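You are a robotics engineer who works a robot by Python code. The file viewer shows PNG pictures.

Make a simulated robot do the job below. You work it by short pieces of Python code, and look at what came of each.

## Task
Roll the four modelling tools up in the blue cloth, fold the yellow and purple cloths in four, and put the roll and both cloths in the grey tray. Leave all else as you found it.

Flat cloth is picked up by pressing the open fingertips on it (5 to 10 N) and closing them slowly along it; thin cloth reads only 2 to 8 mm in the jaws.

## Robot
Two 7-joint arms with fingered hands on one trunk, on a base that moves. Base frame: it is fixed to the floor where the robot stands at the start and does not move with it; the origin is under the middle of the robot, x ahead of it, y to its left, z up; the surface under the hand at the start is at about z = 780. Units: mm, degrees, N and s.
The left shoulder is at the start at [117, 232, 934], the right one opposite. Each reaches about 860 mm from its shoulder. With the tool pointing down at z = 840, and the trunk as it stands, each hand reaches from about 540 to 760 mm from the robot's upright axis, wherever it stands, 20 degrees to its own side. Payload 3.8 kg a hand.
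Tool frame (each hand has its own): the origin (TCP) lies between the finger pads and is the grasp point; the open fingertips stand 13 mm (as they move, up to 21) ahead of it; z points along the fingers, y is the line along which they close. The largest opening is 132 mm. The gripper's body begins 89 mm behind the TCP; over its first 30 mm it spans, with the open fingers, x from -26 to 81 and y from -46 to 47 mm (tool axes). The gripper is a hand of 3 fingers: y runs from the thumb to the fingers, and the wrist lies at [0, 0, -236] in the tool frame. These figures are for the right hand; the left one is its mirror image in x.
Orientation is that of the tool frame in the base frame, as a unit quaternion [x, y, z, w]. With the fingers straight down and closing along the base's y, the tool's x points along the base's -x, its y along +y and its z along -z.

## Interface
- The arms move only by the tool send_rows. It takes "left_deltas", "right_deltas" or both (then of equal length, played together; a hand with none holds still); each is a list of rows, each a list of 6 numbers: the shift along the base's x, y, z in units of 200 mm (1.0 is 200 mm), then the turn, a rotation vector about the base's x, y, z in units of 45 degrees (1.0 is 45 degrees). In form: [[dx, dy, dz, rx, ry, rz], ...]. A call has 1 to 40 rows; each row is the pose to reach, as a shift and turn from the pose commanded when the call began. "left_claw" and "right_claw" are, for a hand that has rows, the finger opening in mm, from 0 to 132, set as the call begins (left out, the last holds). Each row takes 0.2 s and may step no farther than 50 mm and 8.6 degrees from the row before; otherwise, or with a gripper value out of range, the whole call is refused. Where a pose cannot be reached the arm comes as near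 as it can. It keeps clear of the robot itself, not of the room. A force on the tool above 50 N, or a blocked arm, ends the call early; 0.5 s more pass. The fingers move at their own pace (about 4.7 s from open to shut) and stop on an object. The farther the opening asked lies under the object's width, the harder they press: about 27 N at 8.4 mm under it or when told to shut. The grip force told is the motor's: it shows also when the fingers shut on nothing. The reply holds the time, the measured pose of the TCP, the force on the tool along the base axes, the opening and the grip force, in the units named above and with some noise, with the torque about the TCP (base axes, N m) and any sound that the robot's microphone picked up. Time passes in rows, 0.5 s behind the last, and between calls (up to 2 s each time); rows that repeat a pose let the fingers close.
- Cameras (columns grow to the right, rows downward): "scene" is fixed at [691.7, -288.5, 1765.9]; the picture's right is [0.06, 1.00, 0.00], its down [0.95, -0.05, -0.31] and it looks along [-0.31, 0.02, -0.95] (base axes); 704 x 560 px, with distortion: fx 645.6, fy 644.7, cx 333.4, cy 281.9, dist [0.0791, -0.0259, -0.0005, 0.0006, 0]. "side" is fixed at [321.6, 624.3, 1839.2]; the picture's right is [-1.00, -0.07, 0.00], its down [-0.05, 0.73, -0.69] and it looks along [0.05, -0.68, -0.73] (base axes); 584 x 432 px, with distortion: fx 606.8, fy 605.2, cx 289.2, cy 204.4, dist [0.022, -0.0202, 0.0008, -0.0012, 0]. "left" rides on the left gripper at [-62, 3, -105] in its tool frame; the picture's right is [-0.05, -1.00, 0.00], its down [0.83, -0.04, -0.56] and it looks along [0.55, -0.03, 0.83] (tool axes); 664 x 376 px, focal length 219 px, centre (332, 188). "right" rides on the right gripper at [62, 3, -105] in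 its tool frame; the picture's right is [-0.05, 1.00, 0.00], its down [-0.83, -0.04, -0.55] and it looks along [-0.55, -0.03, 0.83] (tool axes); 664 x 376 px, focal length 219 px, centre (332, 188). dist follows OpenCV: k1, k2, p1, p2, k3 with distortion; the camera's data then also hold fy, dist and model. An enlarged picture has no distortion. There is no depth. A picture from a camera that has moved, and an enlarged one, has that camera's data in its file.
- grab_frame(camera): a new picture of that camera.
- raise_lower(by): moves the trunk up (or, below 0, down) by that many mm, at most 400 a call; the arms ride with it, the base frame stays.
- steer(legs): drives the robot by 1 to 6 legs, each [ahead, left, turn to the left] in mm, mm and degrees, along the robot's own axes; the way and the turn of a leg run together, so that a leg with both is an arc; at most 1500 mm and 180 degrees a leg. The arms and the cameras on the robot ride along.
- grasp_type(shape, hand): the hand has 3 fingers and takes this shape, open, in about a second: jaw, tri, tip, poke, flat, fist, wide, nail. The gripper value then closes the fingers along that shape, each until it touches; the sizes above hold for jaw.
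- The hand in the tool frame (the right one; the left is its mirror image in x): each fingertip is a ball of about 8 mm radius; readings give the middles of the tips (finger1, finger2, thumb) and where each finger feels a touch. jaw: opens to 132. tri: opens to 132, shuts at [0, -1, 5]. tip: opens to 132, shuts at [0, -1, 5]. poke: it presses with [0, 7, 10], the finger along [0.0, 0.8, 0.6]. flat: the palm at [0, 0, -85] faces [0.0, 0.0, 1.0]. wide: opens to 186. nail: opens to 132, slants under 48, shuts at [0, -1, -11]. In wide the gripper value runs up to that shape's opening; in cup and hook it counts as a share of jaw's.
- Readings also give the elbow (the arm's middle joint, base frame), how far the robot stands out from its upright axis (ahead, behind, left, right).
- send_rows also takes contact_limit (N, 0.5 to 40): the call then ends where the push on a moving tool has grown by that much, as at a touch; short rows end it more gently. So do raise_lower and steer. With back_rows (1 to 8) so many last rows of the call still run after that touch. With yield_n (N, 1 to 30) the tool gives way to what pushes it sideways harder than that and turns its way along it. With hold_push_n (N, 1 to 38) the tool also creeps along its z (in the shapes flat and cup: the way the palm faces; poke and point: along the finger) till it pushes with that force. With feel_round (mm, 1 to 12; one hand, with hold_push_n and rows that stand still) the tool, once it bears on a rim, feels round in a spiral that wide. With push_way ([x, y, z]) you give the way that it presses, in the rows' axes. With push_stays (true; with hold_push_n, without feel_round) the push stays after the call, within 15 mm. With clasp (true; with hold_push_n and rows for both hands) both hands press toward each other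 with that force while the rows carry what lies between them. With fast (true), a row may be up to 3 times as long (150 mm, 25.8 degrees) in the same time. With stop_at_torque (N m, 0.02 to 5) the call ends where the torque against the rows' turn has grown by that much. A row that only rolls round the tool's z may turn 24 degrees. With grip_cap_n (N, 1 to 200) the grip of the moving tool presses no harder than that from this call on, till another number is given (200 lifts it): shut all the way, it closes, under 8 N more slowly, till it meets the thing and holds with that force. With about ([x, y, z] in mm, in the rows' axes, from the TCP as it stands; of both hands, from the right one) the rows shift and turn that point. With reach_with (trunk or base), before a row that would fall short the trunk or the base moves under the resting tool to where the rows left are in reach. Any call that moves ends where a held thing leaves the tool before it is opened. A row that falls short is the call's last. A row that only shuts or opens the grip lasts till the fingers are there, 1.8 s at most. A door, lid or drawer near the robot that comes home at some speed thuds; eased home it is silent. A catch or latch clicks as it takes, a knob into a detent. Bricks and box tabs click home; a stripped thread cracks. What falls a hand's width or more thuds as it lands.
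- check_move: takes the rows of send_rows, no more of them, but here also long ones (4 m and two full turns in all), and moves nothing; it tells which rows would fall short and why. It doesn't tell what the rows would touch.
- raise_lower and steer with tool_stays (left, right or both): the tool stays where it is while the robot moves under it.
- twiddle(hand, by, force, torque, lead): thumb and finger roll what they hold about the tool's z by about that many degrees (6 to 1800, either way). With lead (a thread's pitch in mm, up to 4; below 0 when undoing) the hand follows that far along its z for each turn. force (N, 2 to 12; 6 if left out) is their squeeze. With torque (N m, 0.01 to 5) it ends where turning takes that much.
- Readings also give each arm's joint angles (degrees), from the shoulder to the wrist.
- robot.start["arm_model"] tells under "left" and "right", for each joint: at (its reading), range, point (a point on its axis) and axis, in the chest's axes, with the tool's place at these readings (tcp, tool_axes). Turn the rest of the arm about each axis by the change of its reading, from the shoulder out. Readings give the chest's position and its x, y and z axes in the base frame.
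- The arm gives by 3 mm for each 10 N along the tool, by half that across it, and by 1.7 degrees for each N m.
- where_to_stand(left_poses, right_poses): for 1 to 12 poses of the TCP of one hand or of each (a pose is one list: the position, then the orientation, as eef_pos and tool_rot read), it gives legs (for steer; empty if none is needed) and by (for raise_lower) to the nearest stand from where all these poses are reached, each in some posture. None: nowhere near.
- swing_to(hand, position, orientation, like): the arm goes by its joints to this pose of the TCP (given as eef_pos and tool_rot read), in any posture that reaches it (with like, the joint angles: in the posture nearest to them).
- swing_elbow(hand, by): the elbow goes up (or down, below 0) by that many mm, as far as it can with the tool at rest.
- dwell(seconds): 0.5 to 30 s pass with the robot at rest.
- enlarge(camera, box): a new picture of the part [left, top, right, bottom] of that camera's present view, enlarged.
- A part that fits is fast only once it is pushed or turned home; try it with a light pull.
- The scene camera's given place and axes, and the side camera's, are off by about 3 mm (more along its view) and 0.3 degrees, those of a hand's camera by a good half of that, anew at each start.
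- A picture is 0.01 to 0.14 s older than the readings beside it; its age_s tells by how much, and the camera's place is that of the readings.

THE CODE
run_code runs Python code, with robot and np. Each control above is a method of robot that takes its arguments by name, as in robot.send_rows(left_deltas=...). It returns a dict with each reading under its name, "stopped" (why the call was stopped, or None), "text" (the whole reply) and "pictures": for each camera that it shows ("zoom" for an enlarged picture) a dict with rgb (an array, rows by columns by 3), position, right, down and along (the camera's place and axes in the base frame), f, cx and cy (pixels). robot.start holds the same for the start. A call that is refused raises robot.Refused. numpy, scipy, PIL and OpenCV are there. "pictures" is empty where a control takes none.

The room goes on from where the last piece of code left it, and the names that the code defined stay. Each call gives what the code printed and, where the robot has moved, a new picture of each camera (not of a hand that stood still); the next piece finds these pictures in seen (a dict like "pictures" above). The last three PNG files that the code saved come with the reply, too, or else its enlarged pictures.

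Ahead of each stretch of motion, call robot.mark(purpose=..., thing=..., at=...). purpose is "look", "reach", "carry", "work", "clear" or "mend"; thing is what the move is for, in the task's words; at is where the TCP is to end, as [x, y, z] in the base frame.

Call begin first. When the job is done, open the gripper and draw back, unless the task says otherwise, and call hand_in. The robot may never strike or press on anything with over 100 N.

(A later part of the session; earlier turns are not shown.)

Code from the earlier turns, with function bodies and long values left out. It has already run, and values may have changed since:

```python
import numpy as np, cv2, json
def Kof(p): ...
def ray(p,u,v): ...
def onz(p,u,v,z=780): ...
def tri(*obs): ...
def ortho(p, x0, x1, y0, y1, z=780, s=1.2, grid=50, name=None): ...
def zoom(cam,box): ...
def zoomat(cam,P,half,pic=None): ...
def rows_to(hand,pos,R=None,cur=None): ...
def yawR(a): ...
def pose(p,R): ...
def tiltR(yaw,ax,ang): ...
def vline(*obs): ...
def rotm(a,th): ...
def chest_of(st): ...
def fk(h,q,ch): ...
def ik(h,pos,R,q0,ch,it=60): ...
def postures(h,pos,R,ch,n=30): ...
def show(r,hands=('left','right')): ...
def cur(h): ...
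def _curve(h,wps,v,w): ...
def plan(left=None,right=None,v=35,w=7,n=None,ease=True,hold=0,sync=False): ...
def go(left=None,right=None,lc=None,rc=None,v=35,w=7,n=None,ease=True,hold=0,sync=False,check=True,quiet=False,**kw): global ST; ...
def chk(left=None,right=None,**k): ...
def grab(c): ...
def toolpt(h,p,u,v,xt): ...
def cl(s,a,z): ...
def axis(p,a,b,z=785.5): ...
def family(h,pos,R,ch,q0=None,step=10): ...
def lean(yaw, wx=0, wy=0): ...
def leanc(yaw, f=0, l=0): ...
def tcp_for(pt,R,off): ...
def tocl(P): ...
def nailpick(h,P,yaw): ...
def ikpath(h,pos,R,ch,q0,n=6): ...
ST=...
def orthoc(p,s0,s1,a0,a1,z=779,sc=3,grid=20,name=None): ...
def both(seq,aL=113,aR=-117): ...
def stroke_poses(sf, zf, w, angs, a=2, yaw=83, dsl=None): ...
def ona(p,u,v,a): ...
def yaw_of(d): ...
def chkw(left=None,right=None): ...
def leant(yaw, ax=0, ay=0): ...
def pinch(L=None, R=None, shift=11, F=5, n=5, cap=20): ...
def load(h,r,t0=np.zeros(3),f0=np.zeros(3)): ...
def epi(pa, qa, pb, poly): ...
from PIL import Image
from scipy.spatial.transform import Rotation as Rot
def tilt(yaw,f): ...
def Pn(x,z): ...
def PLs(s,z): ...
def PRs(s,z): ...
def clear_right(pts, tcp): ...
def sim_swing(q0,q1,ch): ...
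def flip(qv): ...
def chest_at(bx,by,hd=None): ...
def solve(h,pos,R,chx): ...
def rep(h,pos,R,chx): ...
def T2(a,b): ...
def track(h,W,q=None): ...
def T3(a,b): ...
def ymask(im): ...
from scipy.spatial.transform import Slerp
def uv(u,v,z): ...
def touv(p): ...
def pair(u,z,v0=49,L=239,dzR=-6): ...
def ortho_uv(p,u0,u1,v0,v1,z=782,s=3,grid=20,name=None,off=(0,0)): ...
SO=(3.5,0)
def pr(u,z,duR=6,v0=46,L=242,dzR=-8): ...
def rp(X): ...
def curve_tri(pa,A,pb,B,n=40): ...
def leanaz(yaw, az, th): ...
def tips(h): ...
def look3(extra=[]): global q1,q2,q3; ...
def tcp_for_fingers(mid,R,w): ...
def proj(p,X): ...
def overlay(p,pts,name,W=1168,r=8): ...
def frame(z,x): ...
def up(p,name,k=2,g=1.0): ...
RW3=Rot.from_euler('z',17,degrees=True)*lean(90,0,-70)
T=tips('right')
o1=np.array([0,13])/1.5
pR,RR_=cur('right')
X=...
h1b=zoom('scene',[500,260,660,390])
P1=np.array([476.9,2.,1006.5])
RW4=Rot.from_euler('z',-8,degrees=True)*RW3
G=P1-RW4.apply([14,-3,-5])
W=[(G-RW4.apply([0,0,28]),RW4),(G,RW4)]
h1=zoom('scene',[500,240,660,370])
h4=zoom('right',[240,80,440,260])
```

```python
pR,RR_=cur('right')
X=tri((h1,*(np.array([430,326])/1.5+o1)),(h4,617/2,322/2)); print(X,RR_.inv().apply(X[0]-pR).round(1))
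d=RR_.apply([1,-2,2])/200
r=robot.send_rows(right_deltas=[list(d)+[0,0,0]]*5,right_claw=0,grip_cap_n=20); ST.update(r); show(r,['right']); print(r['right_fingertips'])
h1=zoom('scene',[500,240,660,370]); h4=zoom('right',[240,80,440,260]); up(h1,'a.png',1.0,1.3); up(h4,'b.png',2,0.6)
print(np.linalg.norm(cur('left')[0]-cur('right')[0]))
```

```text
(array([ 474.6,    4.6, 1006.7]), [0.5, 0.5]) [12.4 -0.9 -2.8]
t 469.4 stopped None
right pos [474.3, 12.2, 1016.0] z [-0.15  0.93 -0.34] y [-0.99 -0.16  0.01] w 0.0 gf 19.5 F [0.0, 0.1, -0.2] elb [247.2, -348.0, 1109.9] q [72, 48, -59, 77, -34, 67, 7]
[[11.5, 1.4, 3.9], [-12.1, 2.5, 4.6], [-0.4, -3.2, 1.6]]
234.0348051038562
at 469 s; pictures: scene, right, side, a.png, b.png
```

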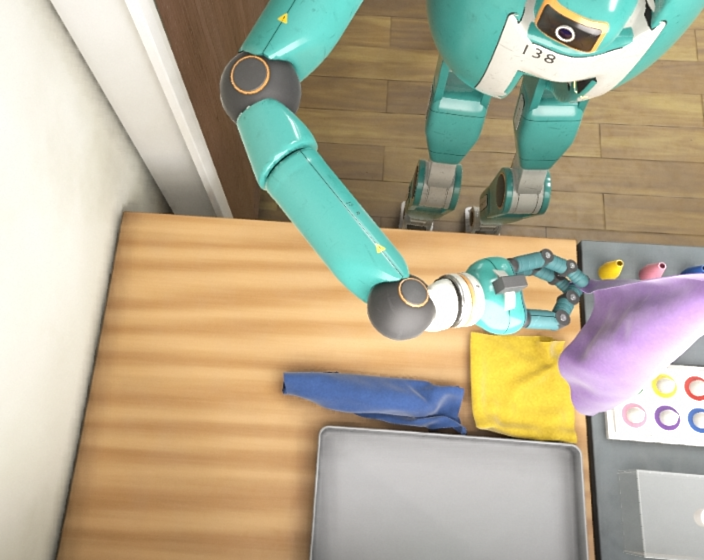

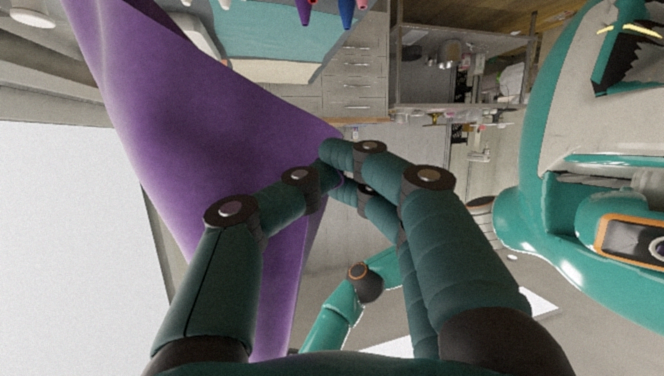

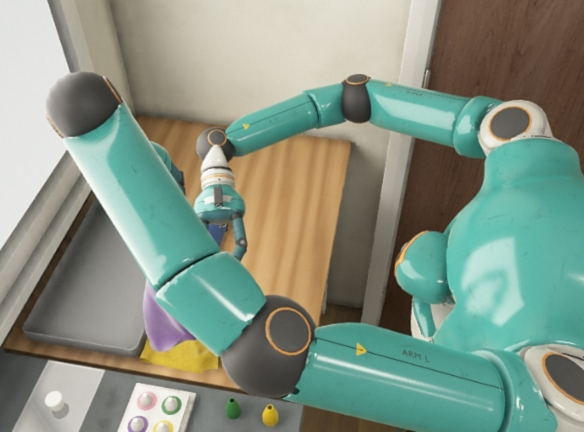

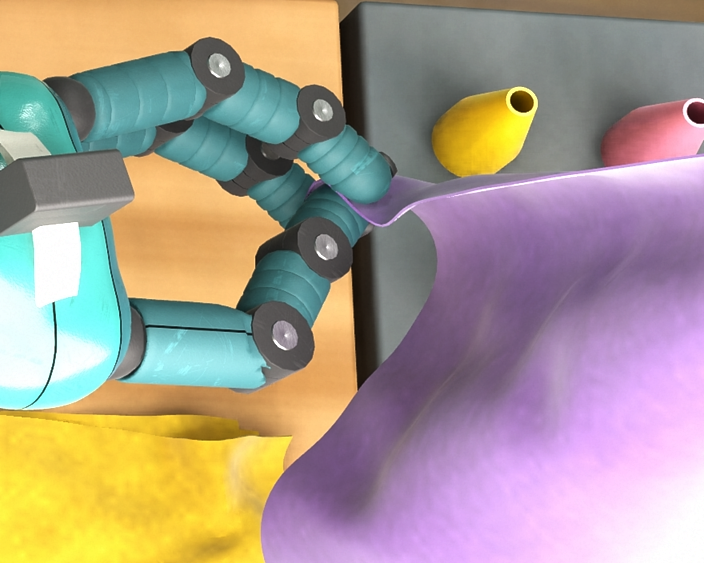

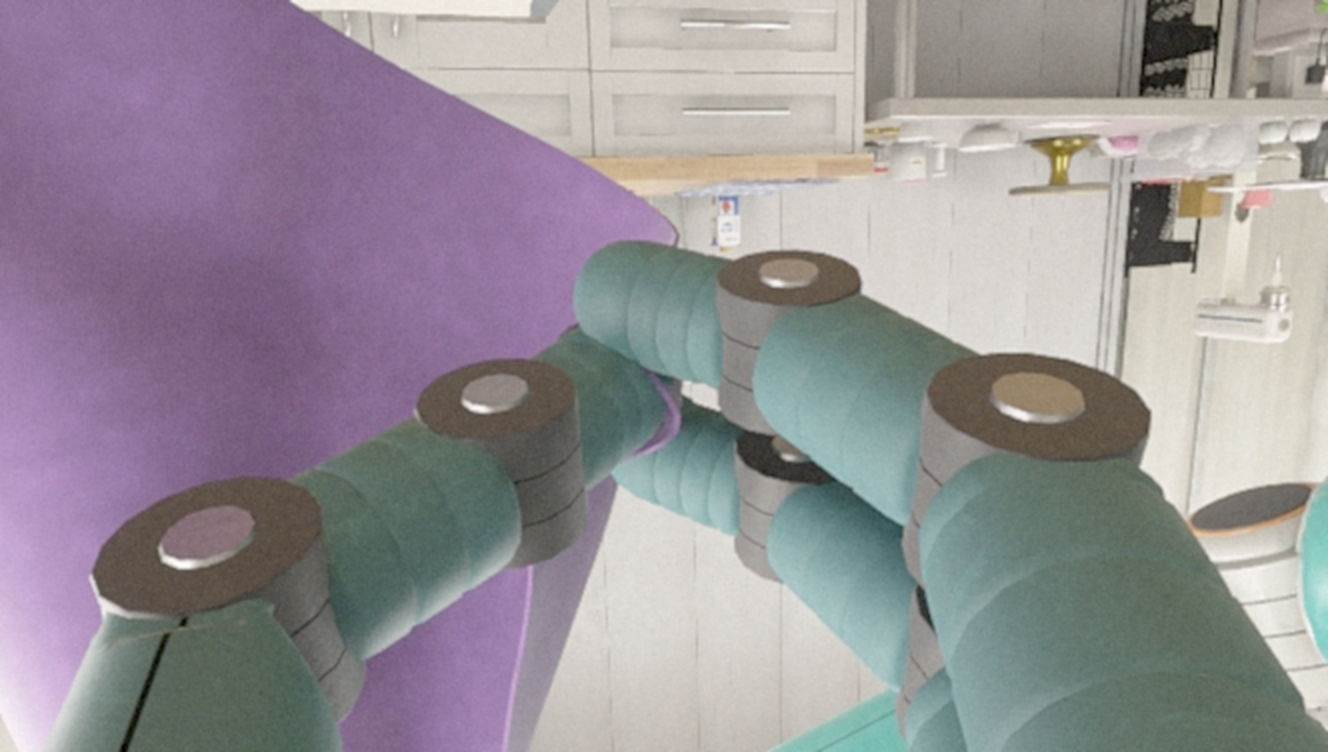

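```python
pL,RL_=cur('left'); pR,RR_=cur('right')
RLs=lean(83,0,5); RRs=lean(83,5,-5)
sL=Slerp([0,1],Rot.concatenate([RL_,RLs])); sR=Slerp([0,1],Rot.concatenate([RR_,RRs]))
eL=uv(390,165,1125); eR=uv(150,165,1125)
mid0=(pL+pR)/2; mid1=(eL+eR)/2; d0=(pL-pR)/np.linalg.norm(pL-pR); d1=(eL-eR)/np.linalg.norm(eL-eR)
Wl=[];Wr=[]
for t,Ld in ((0.25,230),(0.5,230),(0.75,234),(1,240)):
    d=d0*(1-t)+d1*t; d/=np.linalg.norm(d); m=mid0*(1-t)+mid1*t+[0,0,25*np.sin(np.pi*t)]
    Wl.append((m+d*Ld/2,sL(t))); Wr.append((m-d*Ld/2,sR(t)))
lay=[(165,1085,0),(100,1030,10),(40,975,20),(-20,920,30),(20,915,25),(70,890,20),(115,850,18),(135,802,16)]
track('left',Wl+[(uv(395,v,z),lean(83,w,3)) for v,z,w in lay]); track('right',Wr+[(uv(135,v,z),lean(83,w,0)) for v,z,w in lay]); chkw(Wl,Wr)
```

```text
l [ 523.   79. 1237.] err 0.0 [119, 42, -69, 55, -61, 105, 63] elb [ 357.  334. 1339.] 
l [ 514.   84. 1217.] err 0.0 [118, 44, -70, 63, -63, 103, 62] elb [ 358.  346. 1334.] 
l [ 503.   79. 1175.] err 0.0 [115, 45, -71, 73, -66, 99, 63] elb [ 363.  357. 1321.] 
l [ 491.   63. 1125.] err 0.0 [113, 44, -73, 81, -71, 94, 64] elb [ 370.  351. 1305.] 
l [ 491.   68. 1085.] err 0.1 [110, 44, -76, 84, -73, 92, 65] elb [ 375.  354. 1288.] 
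l [ 427.   76. 1030.] err 0.0 [103, 46, -76, 94, -69, 89, 71] elb [ 379.  374. 1257.] 
l [367.  83. 975.] err 0.0 [96, 46, -77, 101, -65, 85, 74] elb [ 382.  386. 1219.] 
l [308.  90. 920.] err 0.0 [88, 45, -80, 105, -64, 81, 75] elb [ 381.  394. 1174.] 
l [347.  85. 915.] err 0.1 [90, 44, -80, 100, -67, 81, 72] elb [ 383.  385. 1179.] 
l [397.  79. 890.] err 0.0 [89, 41, -82, 91, -72, 81, 67] elb [ 386.  370. 1171.] 
l [442.  74. 850.] err 0.0 [87, 35, -83, 79, -75, 80, 59] elb [ 387.  346. 1149.] 
l [462.  71. 802.] err 0.0 [84, 31, -85, 71, -78, 76, 54] elb [ 384.  329. 1124.] 
r [ 468.  -42. 1049.] err 0.0 [82, 58, -64, 84, -41, 70, 22] elb [ 234. -376. 1181.] clr 124
r [ 463.  -96. 1083.] err 0.0 [93, 63, -69, 85, -48, 79, 32] elb [ 224. -381. 1239.] clr 114
r [ 462. -142. 1111.] err 0.0 [103, 64, -74, 83, -56, 90, 39] elb [ 223. -370. 1280.] clr 123
r [ 461. -176. 1125.] err 0.0 [111, 61, -79, 81, -64, 99, 45] elb [ 230. -350. 1308.] clr 143
r [ 459. -190. 1085.] err 0.0 [108, 65, -82, 91, -72, 93, 49] elb [ 219. -367. 1299.] clr 123
r [ 395. -182. 1030.] err 0.0 [104, 67, -84, 101, -68, 92, 54] elb [ 213. -381. 1280.] clr 108
r [ 335. -175.  975.] err 0.0 [98, 66, -87, 107, -65, 91, 58] elb [ 214. -388. 1255.] clr 103
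r [ 276. -168.  920.] err 0.0 [92, 65, -91, 111, -65, 88, 60] elb [ 219. -389. 1223.] clr 104
r [ 315. -173.  915.] err 0.1 [92, 63, -90, 106, -68, 87, 57] elb [ 225. -384. 1222.] clr 112
r [ 365. -179.  890.] err 0.0 [91, 59, -90, 98, -72, 84, 53] elb [ 238. -371. 1209.] clr 131
r [ 410. -184.  850.] err 0.0 [88, 53, -91, 85, -75, 82, 46] elb [ 258. -349. 1183.] clr 160
r [ 430. -187.  802.] err 0.0 [84, 48, -92, 78, -78, 78, 43] elb [ 266. -334. 1154.] clr 177
every row is in reach
at 471 s; pictures: scene, side
```

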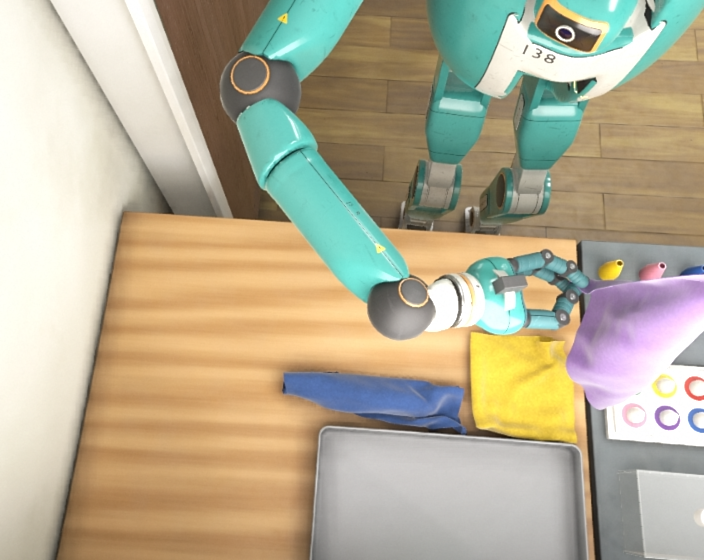

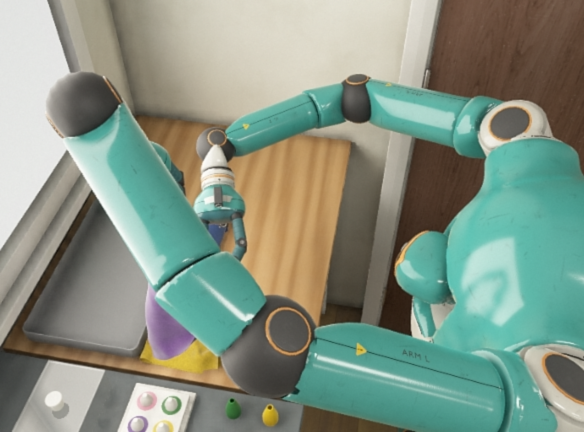

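```python
eL=uv(380,150,1145); eR=uv(140,150,1145)
mid1=(eL+eR)/2; d1=(eL-eR)/np.linalg.norm(eL-eR)
Wl=[];Wr=[]
for t,Ld in ((0.25,230),(0.5,230),(0.75,234),(1,240)):
    d=d0*(1-t)+d1*t; d/=np.linalg.norm(d); m=mid0*(1-t)+mid1*t+[0,0,15*np.sin(np.pi*t)]
    Wl.append((m+d*Ld/2,sL(t))); Wr.append((m-d*Ld/2,sR(t)))
track('right',Wr)
robot.mark(purpose='work',thing='purple cloth',at=[float(x) for x in eR])
go(left=Wl,right=Wr,v=20,w=5,sync=True)
```

```text
r [ 464.  -44. 1047.] err 0.0 [82, 59, -64, 85, -41, 70, 22] elb [ 231. -380. 1180.] clr 119
r [ 455. -101. 1083.] err 0.0 [93, 65, -69, 87, -48, 79, 33] elb [ 217. -388. 1239.] clr 104
r [ 450. -148. 1119.] err 0.0 [103, 66, -73, 85, -55, 91, 40] elb [ 214. -378. 1283.] clr 110
r [ 445. -184. 1145.] err 0.0 [112, 64, -78, 84, -63, 101, 46] elb [ 218. -359. 1315.] clr 129
t 474.9 stopped None
left pos [474.4, 54.0, 1145.0] z [-0.   -0.09 -1.  ] y [-0.99  0.13 -0.01] w 0.0 gf 20.1 F [-0.3, 0.0, -0.5] elb [365.0, 345.7, 1319.1] q [115, 44, -74, 82, -68, 95, 66]
right pos [445.4, -183.3, 1145.4] z [-0.09  0.09 -0.99] y [-0.99  0.11  0.09] w 0.0 gf 20.1 F [-0.4, 0.1, -0.5] elb [218.0, -359.0, 1314.8] q [112, 64, -78, 84, -63, 101, 45]
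  >> ["left joints allow a turn about the tool's z of: [240.0, -110.0]", "right joints allow a turn about the tool's z of: [130.0, -220.0]", 'stops so far: 2']
at 475 s; pictures: scene, right, left, side
```

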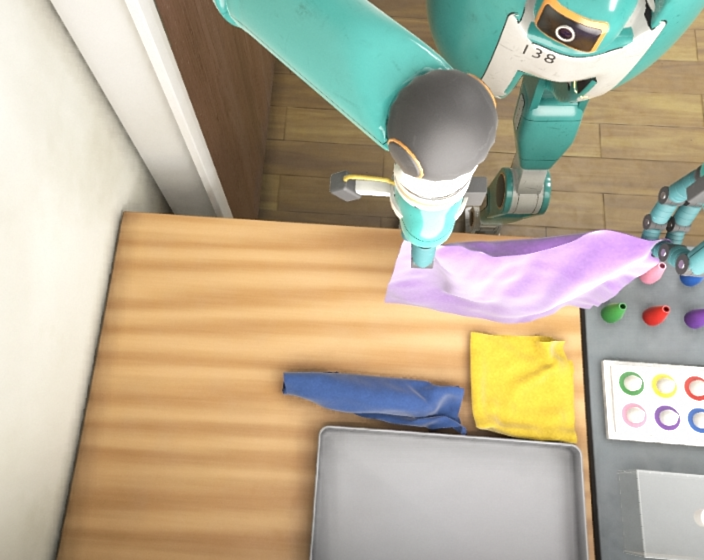

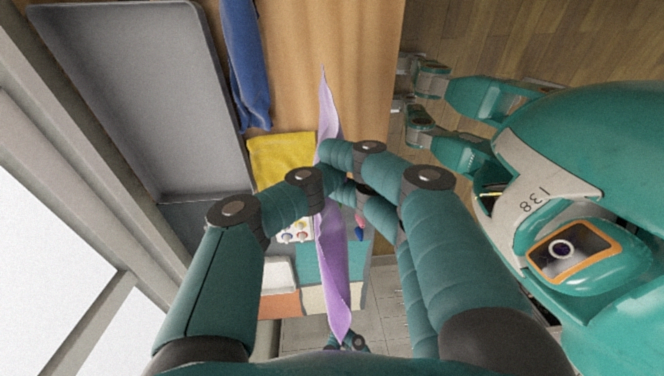

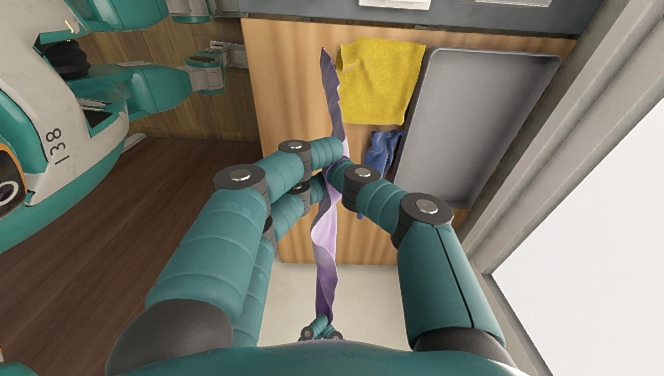

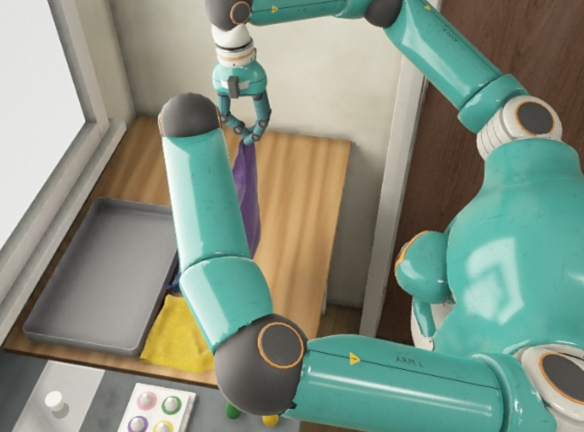

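```python
h1=zoom('scene',[330,130,704,400]); h2=zoom('side',[130,120,380,400]); h3=grab('left'); h4=grab('right')
up(h1,'a.png',1.5,1.5); up(h2,'b.png',2,1.0); Image.fromarray(np.vstack([h3['rgb'],h4['rgb']])).resize((996,1128),Image.LANCZOS).save('c.png')
```

```text
at 476 s; pictures: a.png, b.png, c.png
```

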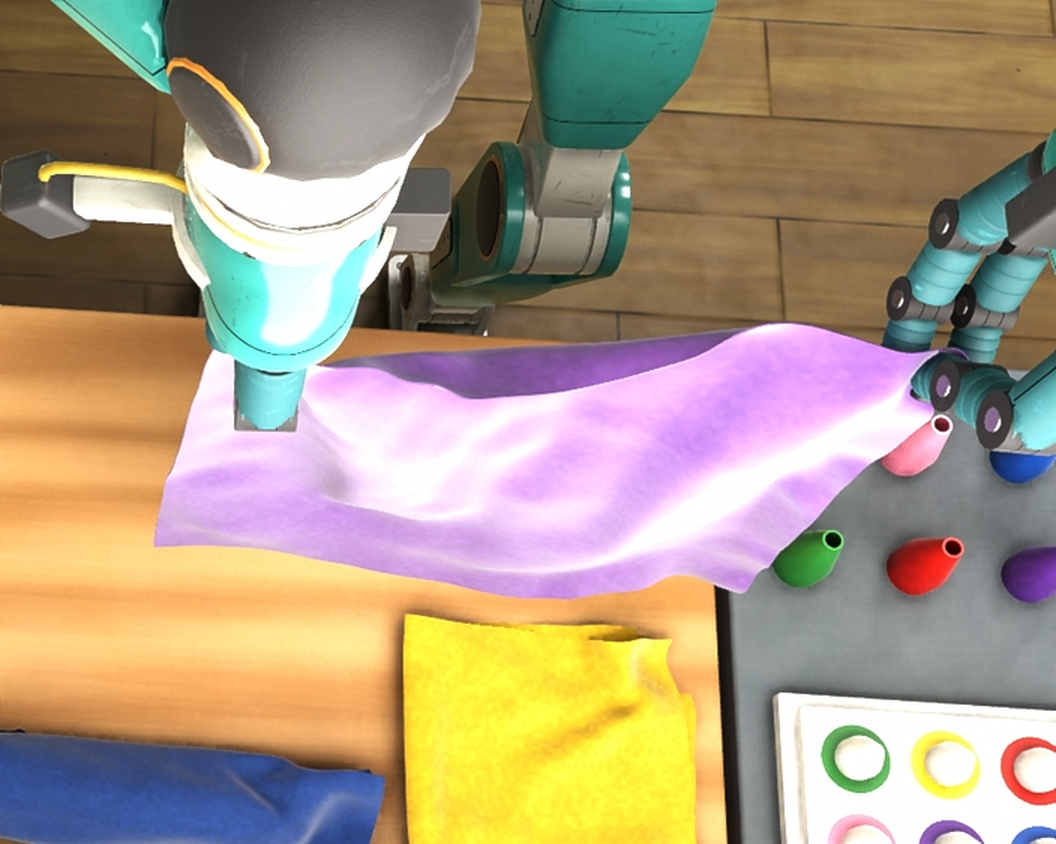

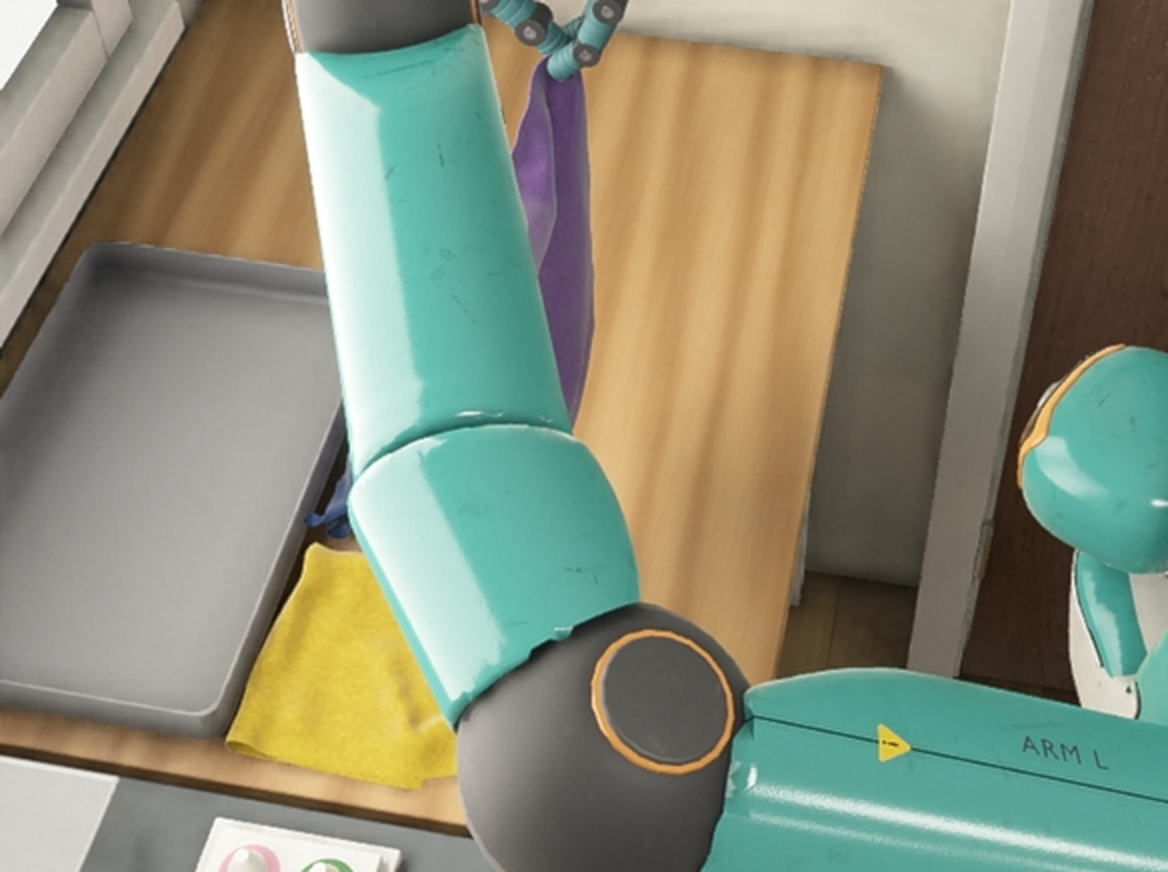

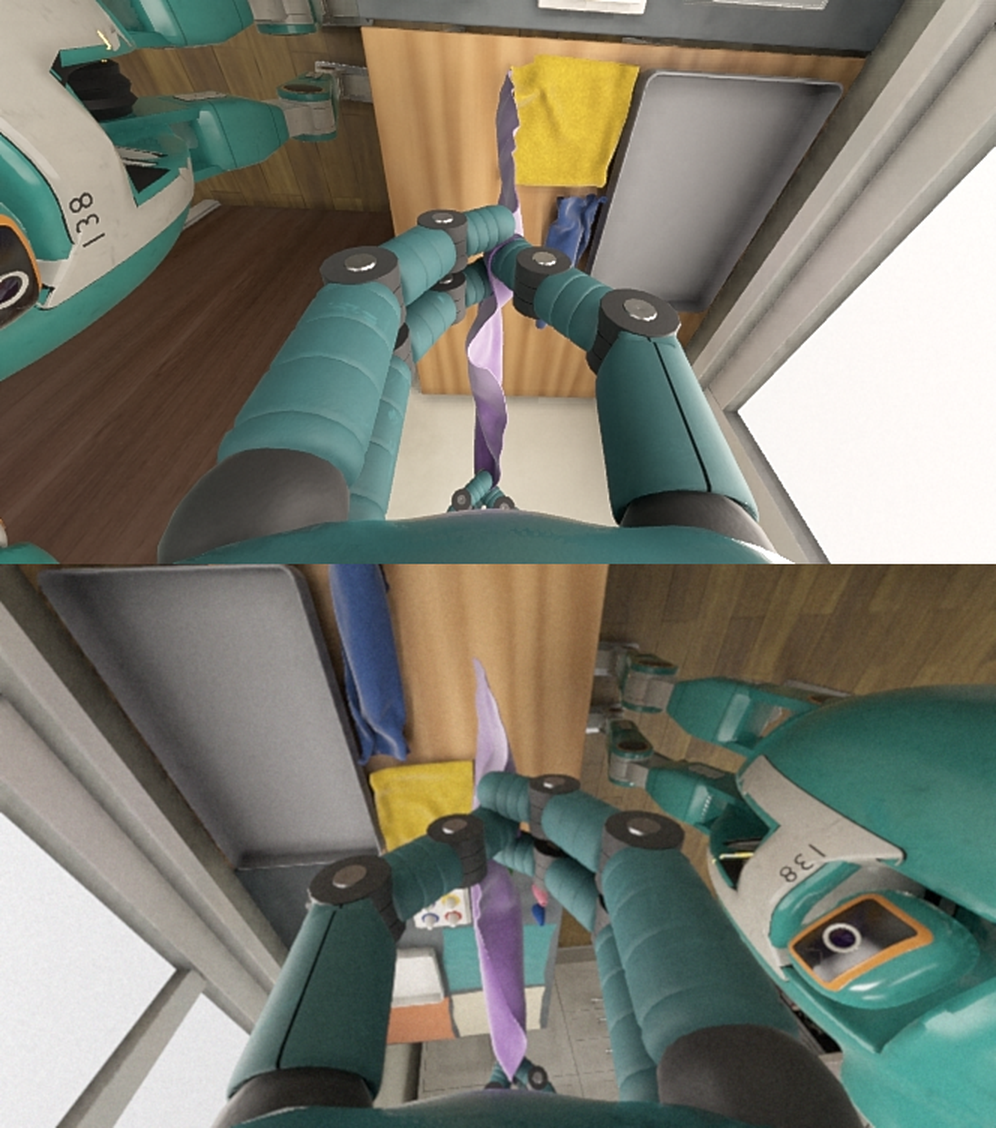

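```python
h1=zoom('scene',[370,210,680,340]); h3=zoom('left',[280,20,380,110]); h4=zoom('right',[270,40,370,130])
up(h1,'a.png',1.5,1.5); up(h3,'b.png',1.5,1.0); up(h4,'c.png',1.5,1.0)
```

```text
at 477 s; pictures: a.png, b.png, c.png
```

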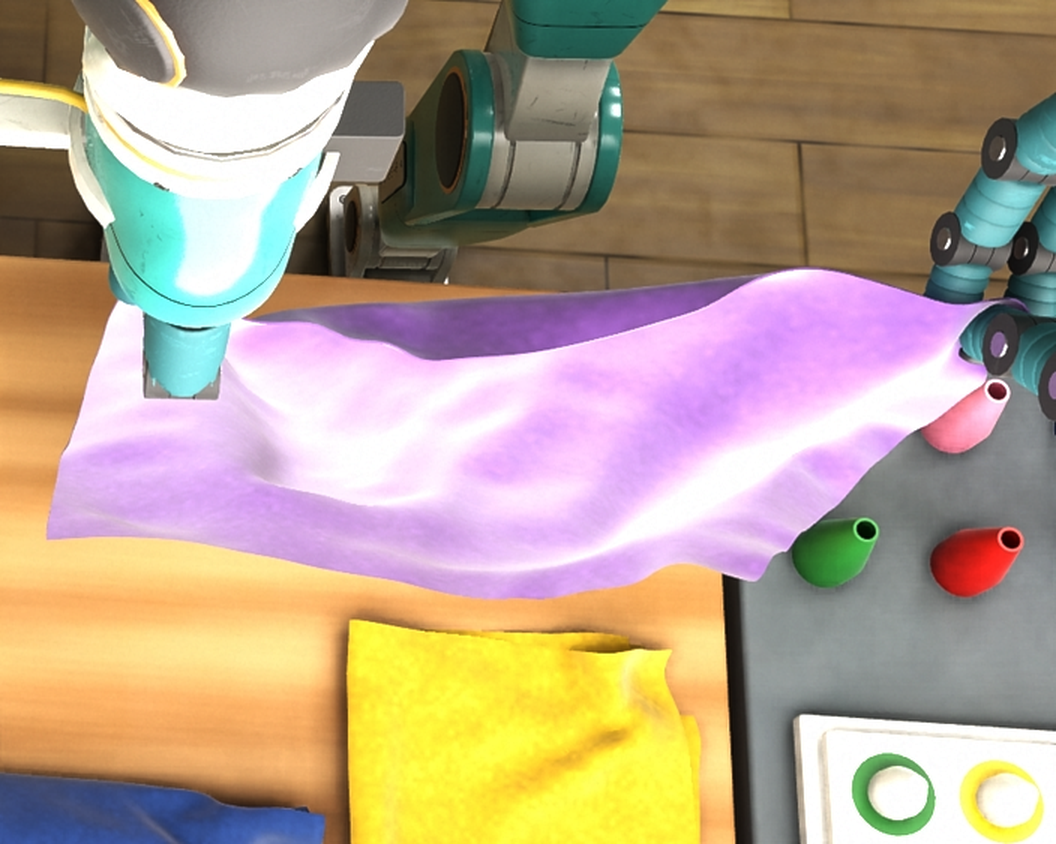

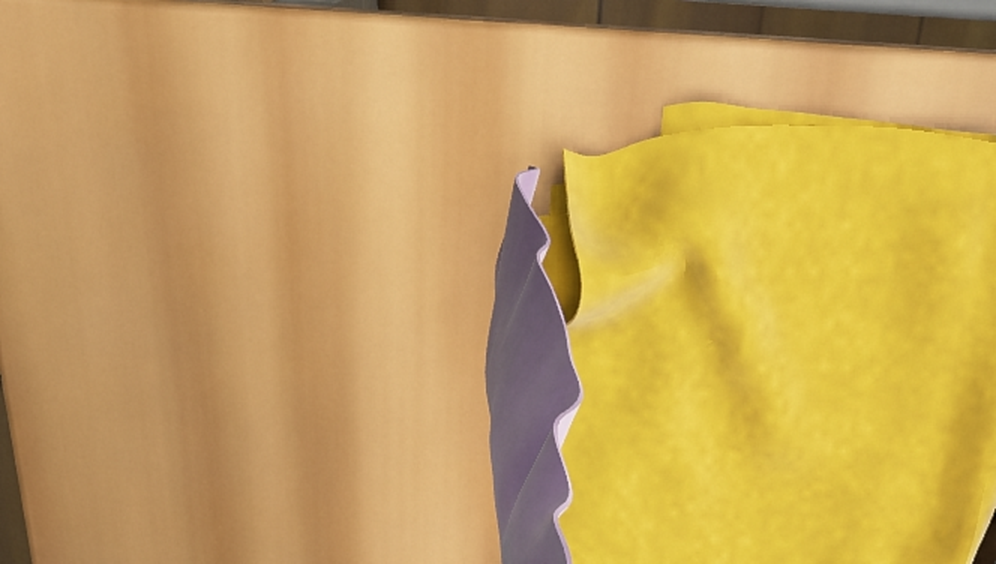

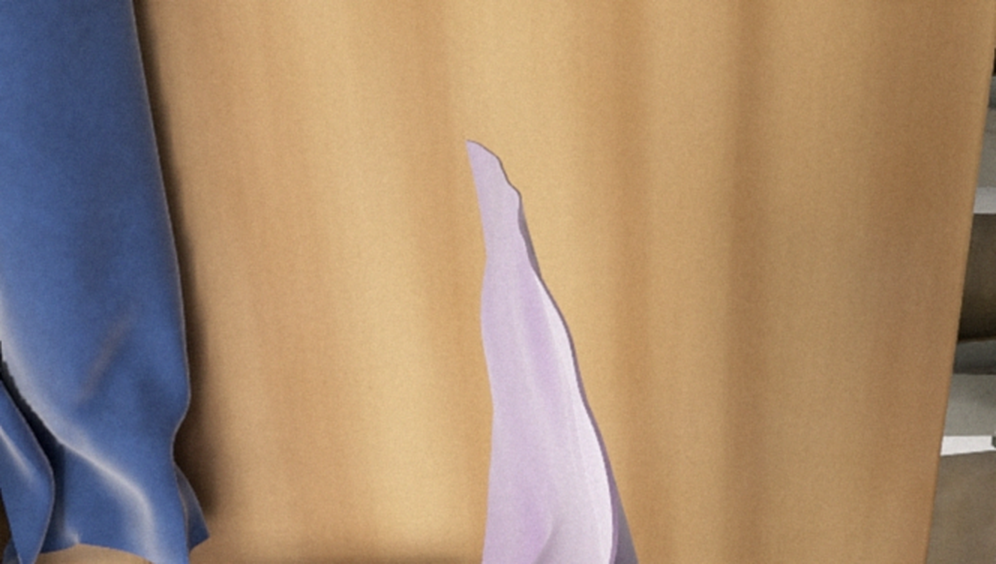

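```python
o=np.array([0,8])/1.5
a=tri((h1,*(np.array([757,580])/1.5+o)),(h3,533/1.5,167/1.5)); b=tri((h1,*(np.array([47,539])/1.5+o)),(h4,467/1.5,141/1.5))
print(rp(a),rp(b),np.linalg.norm(a[0]-b[0]))
print(touv(cur('left')[0]),touv(cur('right')[0]))
# bottom edge and top edge in plan, at assumed heights
for px in [(170,537),(300,563),(420,588),(520,598),(620,585),(680,564)]: print('bot',touv(onz(h1,*(np.array(px)/1.5+o),z=(a[0][2]+b[0][2])/2-3)).round(0),end=' ')
print()
P=[cur('right')[0]]+[onz(h1,*(np.array(px)/1.5+o),z=1143) for px in [(250,320),(320,324),(380,342),(430,359),(550,350),(680,315),(770,278),(820,270),(900,290),(960,305)]]+[cur('left')[0]]
print([touv(p).round(0).tolist() for p in P], np.sum(np.linalg.norm(np.diff(np.array(P)[:,:2],axis=0),axis=1)))
```

```text
([411.0, 154.0], np.float64(872.4), [1.4, 1.4]) ([126.0, 147.0], np.float64(837.5), [2.3, 2.3]) 287.70474448642653
[379.1702 149.8028] [140.2016 150.2227]
bot [174. 147.] bot [229. 155.] bot [279. 162.] bot [321. 164.] bot [362. 156.] bot [388. 145.] 
[[140.0, 150.0], [162.0, 162.0], [182.0, 162.0], [200.0, 166.0], [215.0, 171.0], [250.0, 166.0], [289.0, 152.0], [316.0, 138.0], [331.0, 135.0], [354.0, 140.0], [372.0, 143.0], [379.0, 150.0]] 253.01929393347535
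at 477 s; pictures: none, as the robot has not moved
```

```python
Wl=[(uv(378,168,1106),lean(83,0,3))]; Wr=[(uv(127,168,1110),lean(83,3,-3))]
track('right',Wr)
go(left=Wl,right=Wr,v=9,sync=True)
```

```text
r [ 461. -199. 1110.] err 0.1 [109, 64, -80, 84, -68, 97, 44] elb [ 220. -364. 1302.] clr 126
t 478.9 stopped None
left pos [492.2, 50.2, 1106.0] z [ 0.   -0.05 -1.  ] y [-0.99  0.12 -0.01] w 0.0 gf 19.9 F [-0.2, -0.2, -0.2] elb [371.9, 333.9, 1301.0] q [113, 41, -76, 79, -72, 93, 65]
right pos [461.5, -198.6, 1109.2] z [-0.05  0.05 -1.  ] y [-0.99  0.12  0.06] w 0.0 gf 20.1 F [-0.2, 0.2, -0.3] elb [221.1, -364.2, 1301.0] q [108, 64, -79, 84, -68, 97, 44]
  >> ["left joints allow a turn about the tool's z of: [240.0, -110.0]", "right joints allow a turn about the tool's z of: [130.0, -220.0]", 'stops so far: 2']
at 479 s; pictures: scene, right, left, side
```

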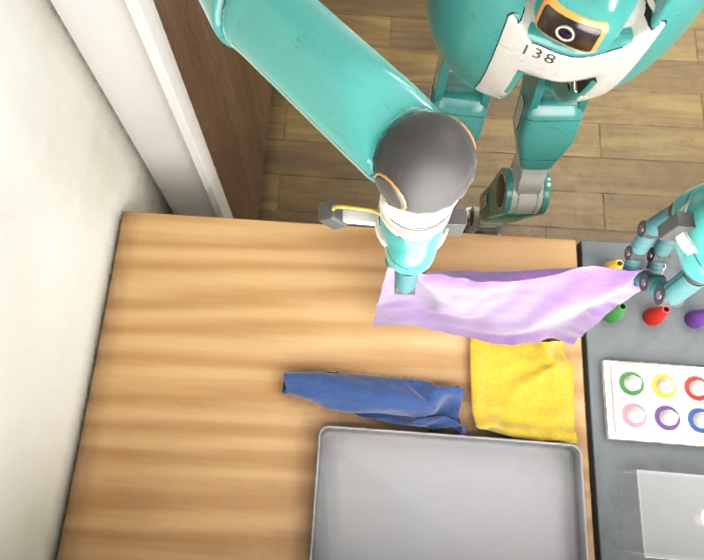

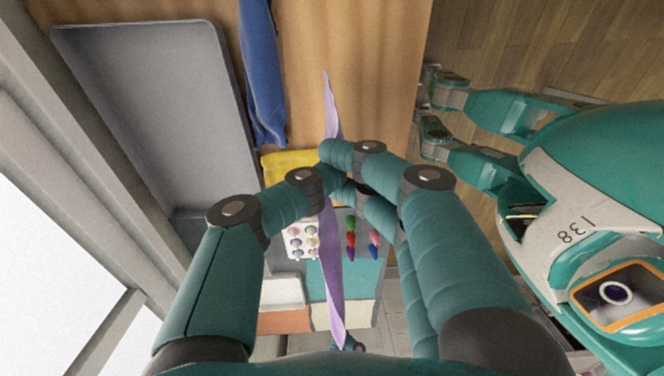

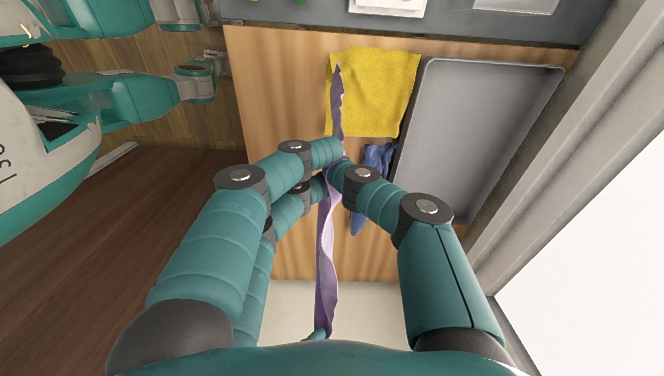

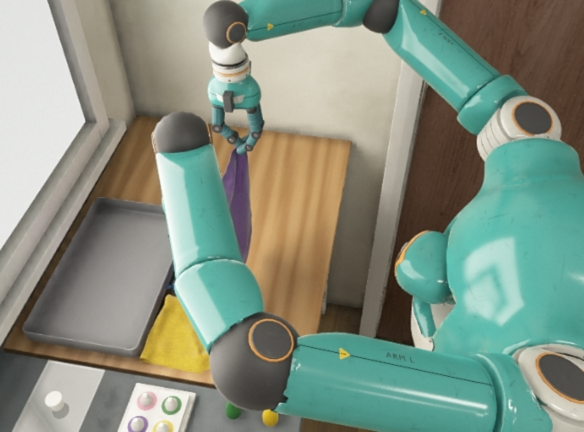

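```python
h1=zoom('scene',[350,210,680,360]); h3=zoom('left',[280,20,380,110]); h4=zoom('right',[270,40,370,130]); h2=zoom('side',[180,130,320,380])
up(h1,'a.png',1.5,1.5); Image.fromarray(np.vstack([h3['rgb'],h4['rgb']])).resize((996,1128),Image.LANCZOS).save('b.png'); up(h2,'c.png',2,1.0)
```

```text
at 479 s; pictures: a.png, b.png, c.png
```

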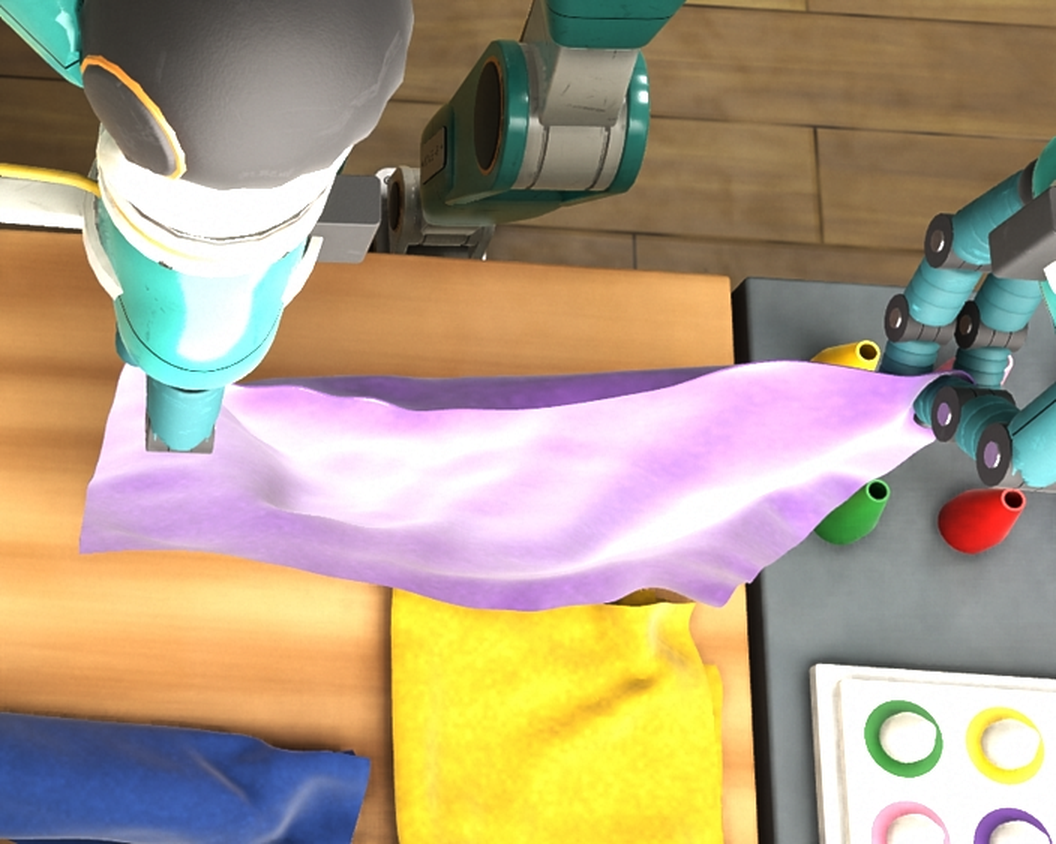

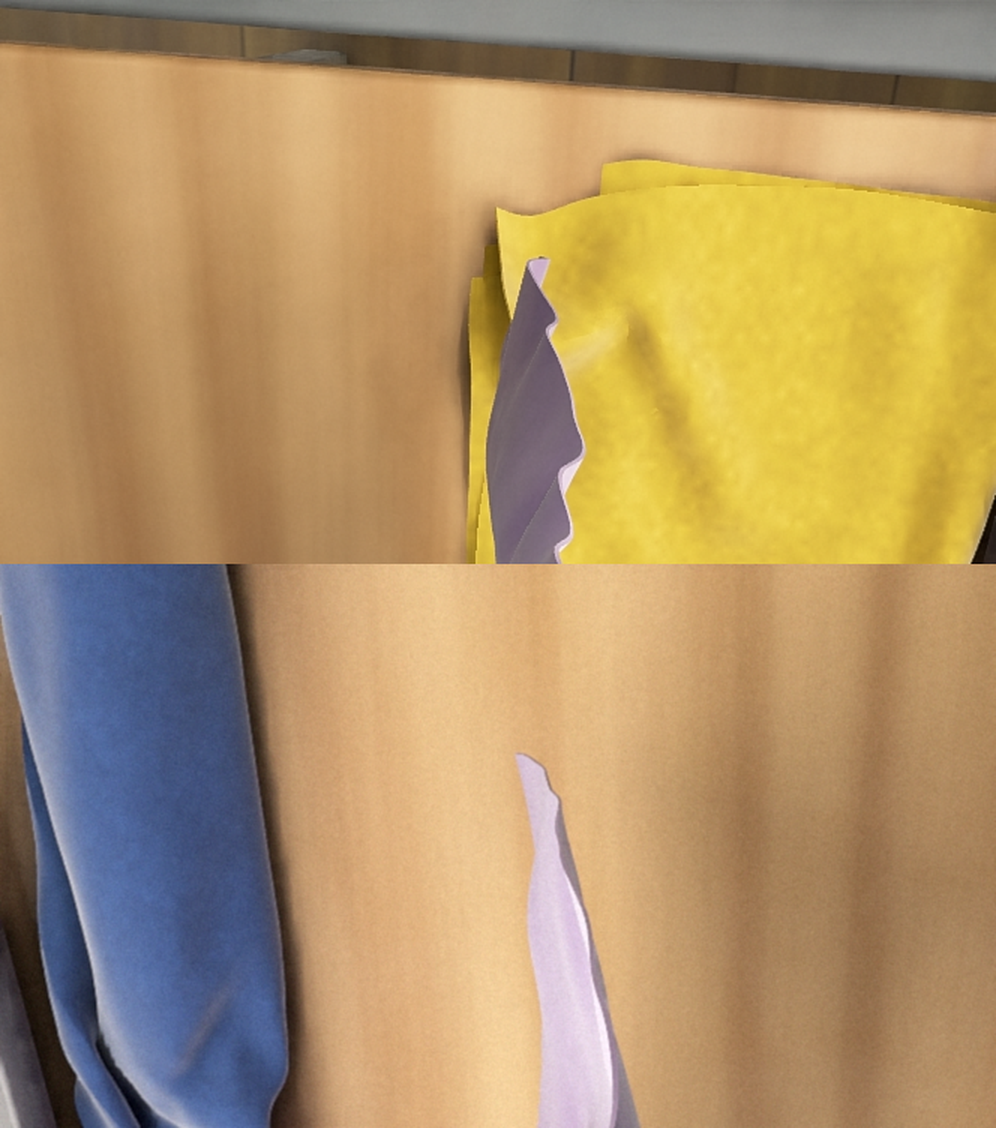

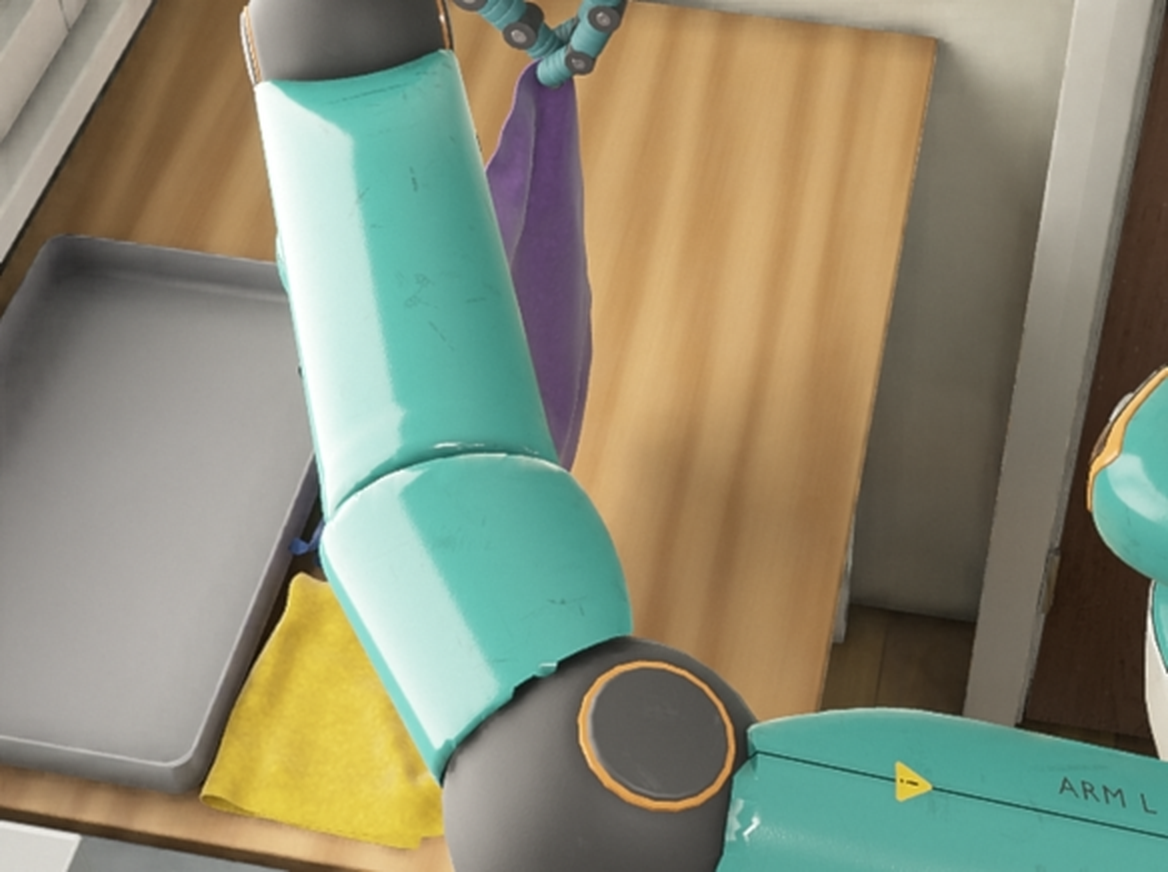

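```python
a=tri((h1,*(np.array([723,606])/1.5+o)),(h3,543/1.5,256/1.5)); b=tri((h1,*(np.array([79,553])/1.5+o)),(h4,516/1.5,(753-564)/1.5))
print(rp(a),rp(b),np.linalg.norm(a[0]-b[0]))
print('scene front edge',touv(onz(h1,*(np.array([20,231])/1.5+o),z=779)),touv(onz(h1,*(np.array([728,277])/1.5+o),z=779)))
r4=grab('right'); l3=grab('left')
i1=ortho_uv(r4,60,460,-40,260,z=779,s=2,grid=20); i2=ortho_uv(l3,60,460,-40,260,z=779,s=2,grid=20); i3=ortho_uv(h1,60,460,-40,260,z=779,s=2,grid=20,off=SO)
Image.fromarray(np.hstack([i1,i2])).save('a.png'); Image.fromarray(i3).save('b.png')
```

```text
([402.0, 176.0], np.float64(830.8), [1.4, 1.4]) ([115.0, 164.0], np.float64(802.5), [2.8, 2.8]) 288.3178454414503
scene front edge [76.12289489 -5.67322574] [431.43204532  -4.47514263]
at 479 s; pictures: a.png, b.png
```

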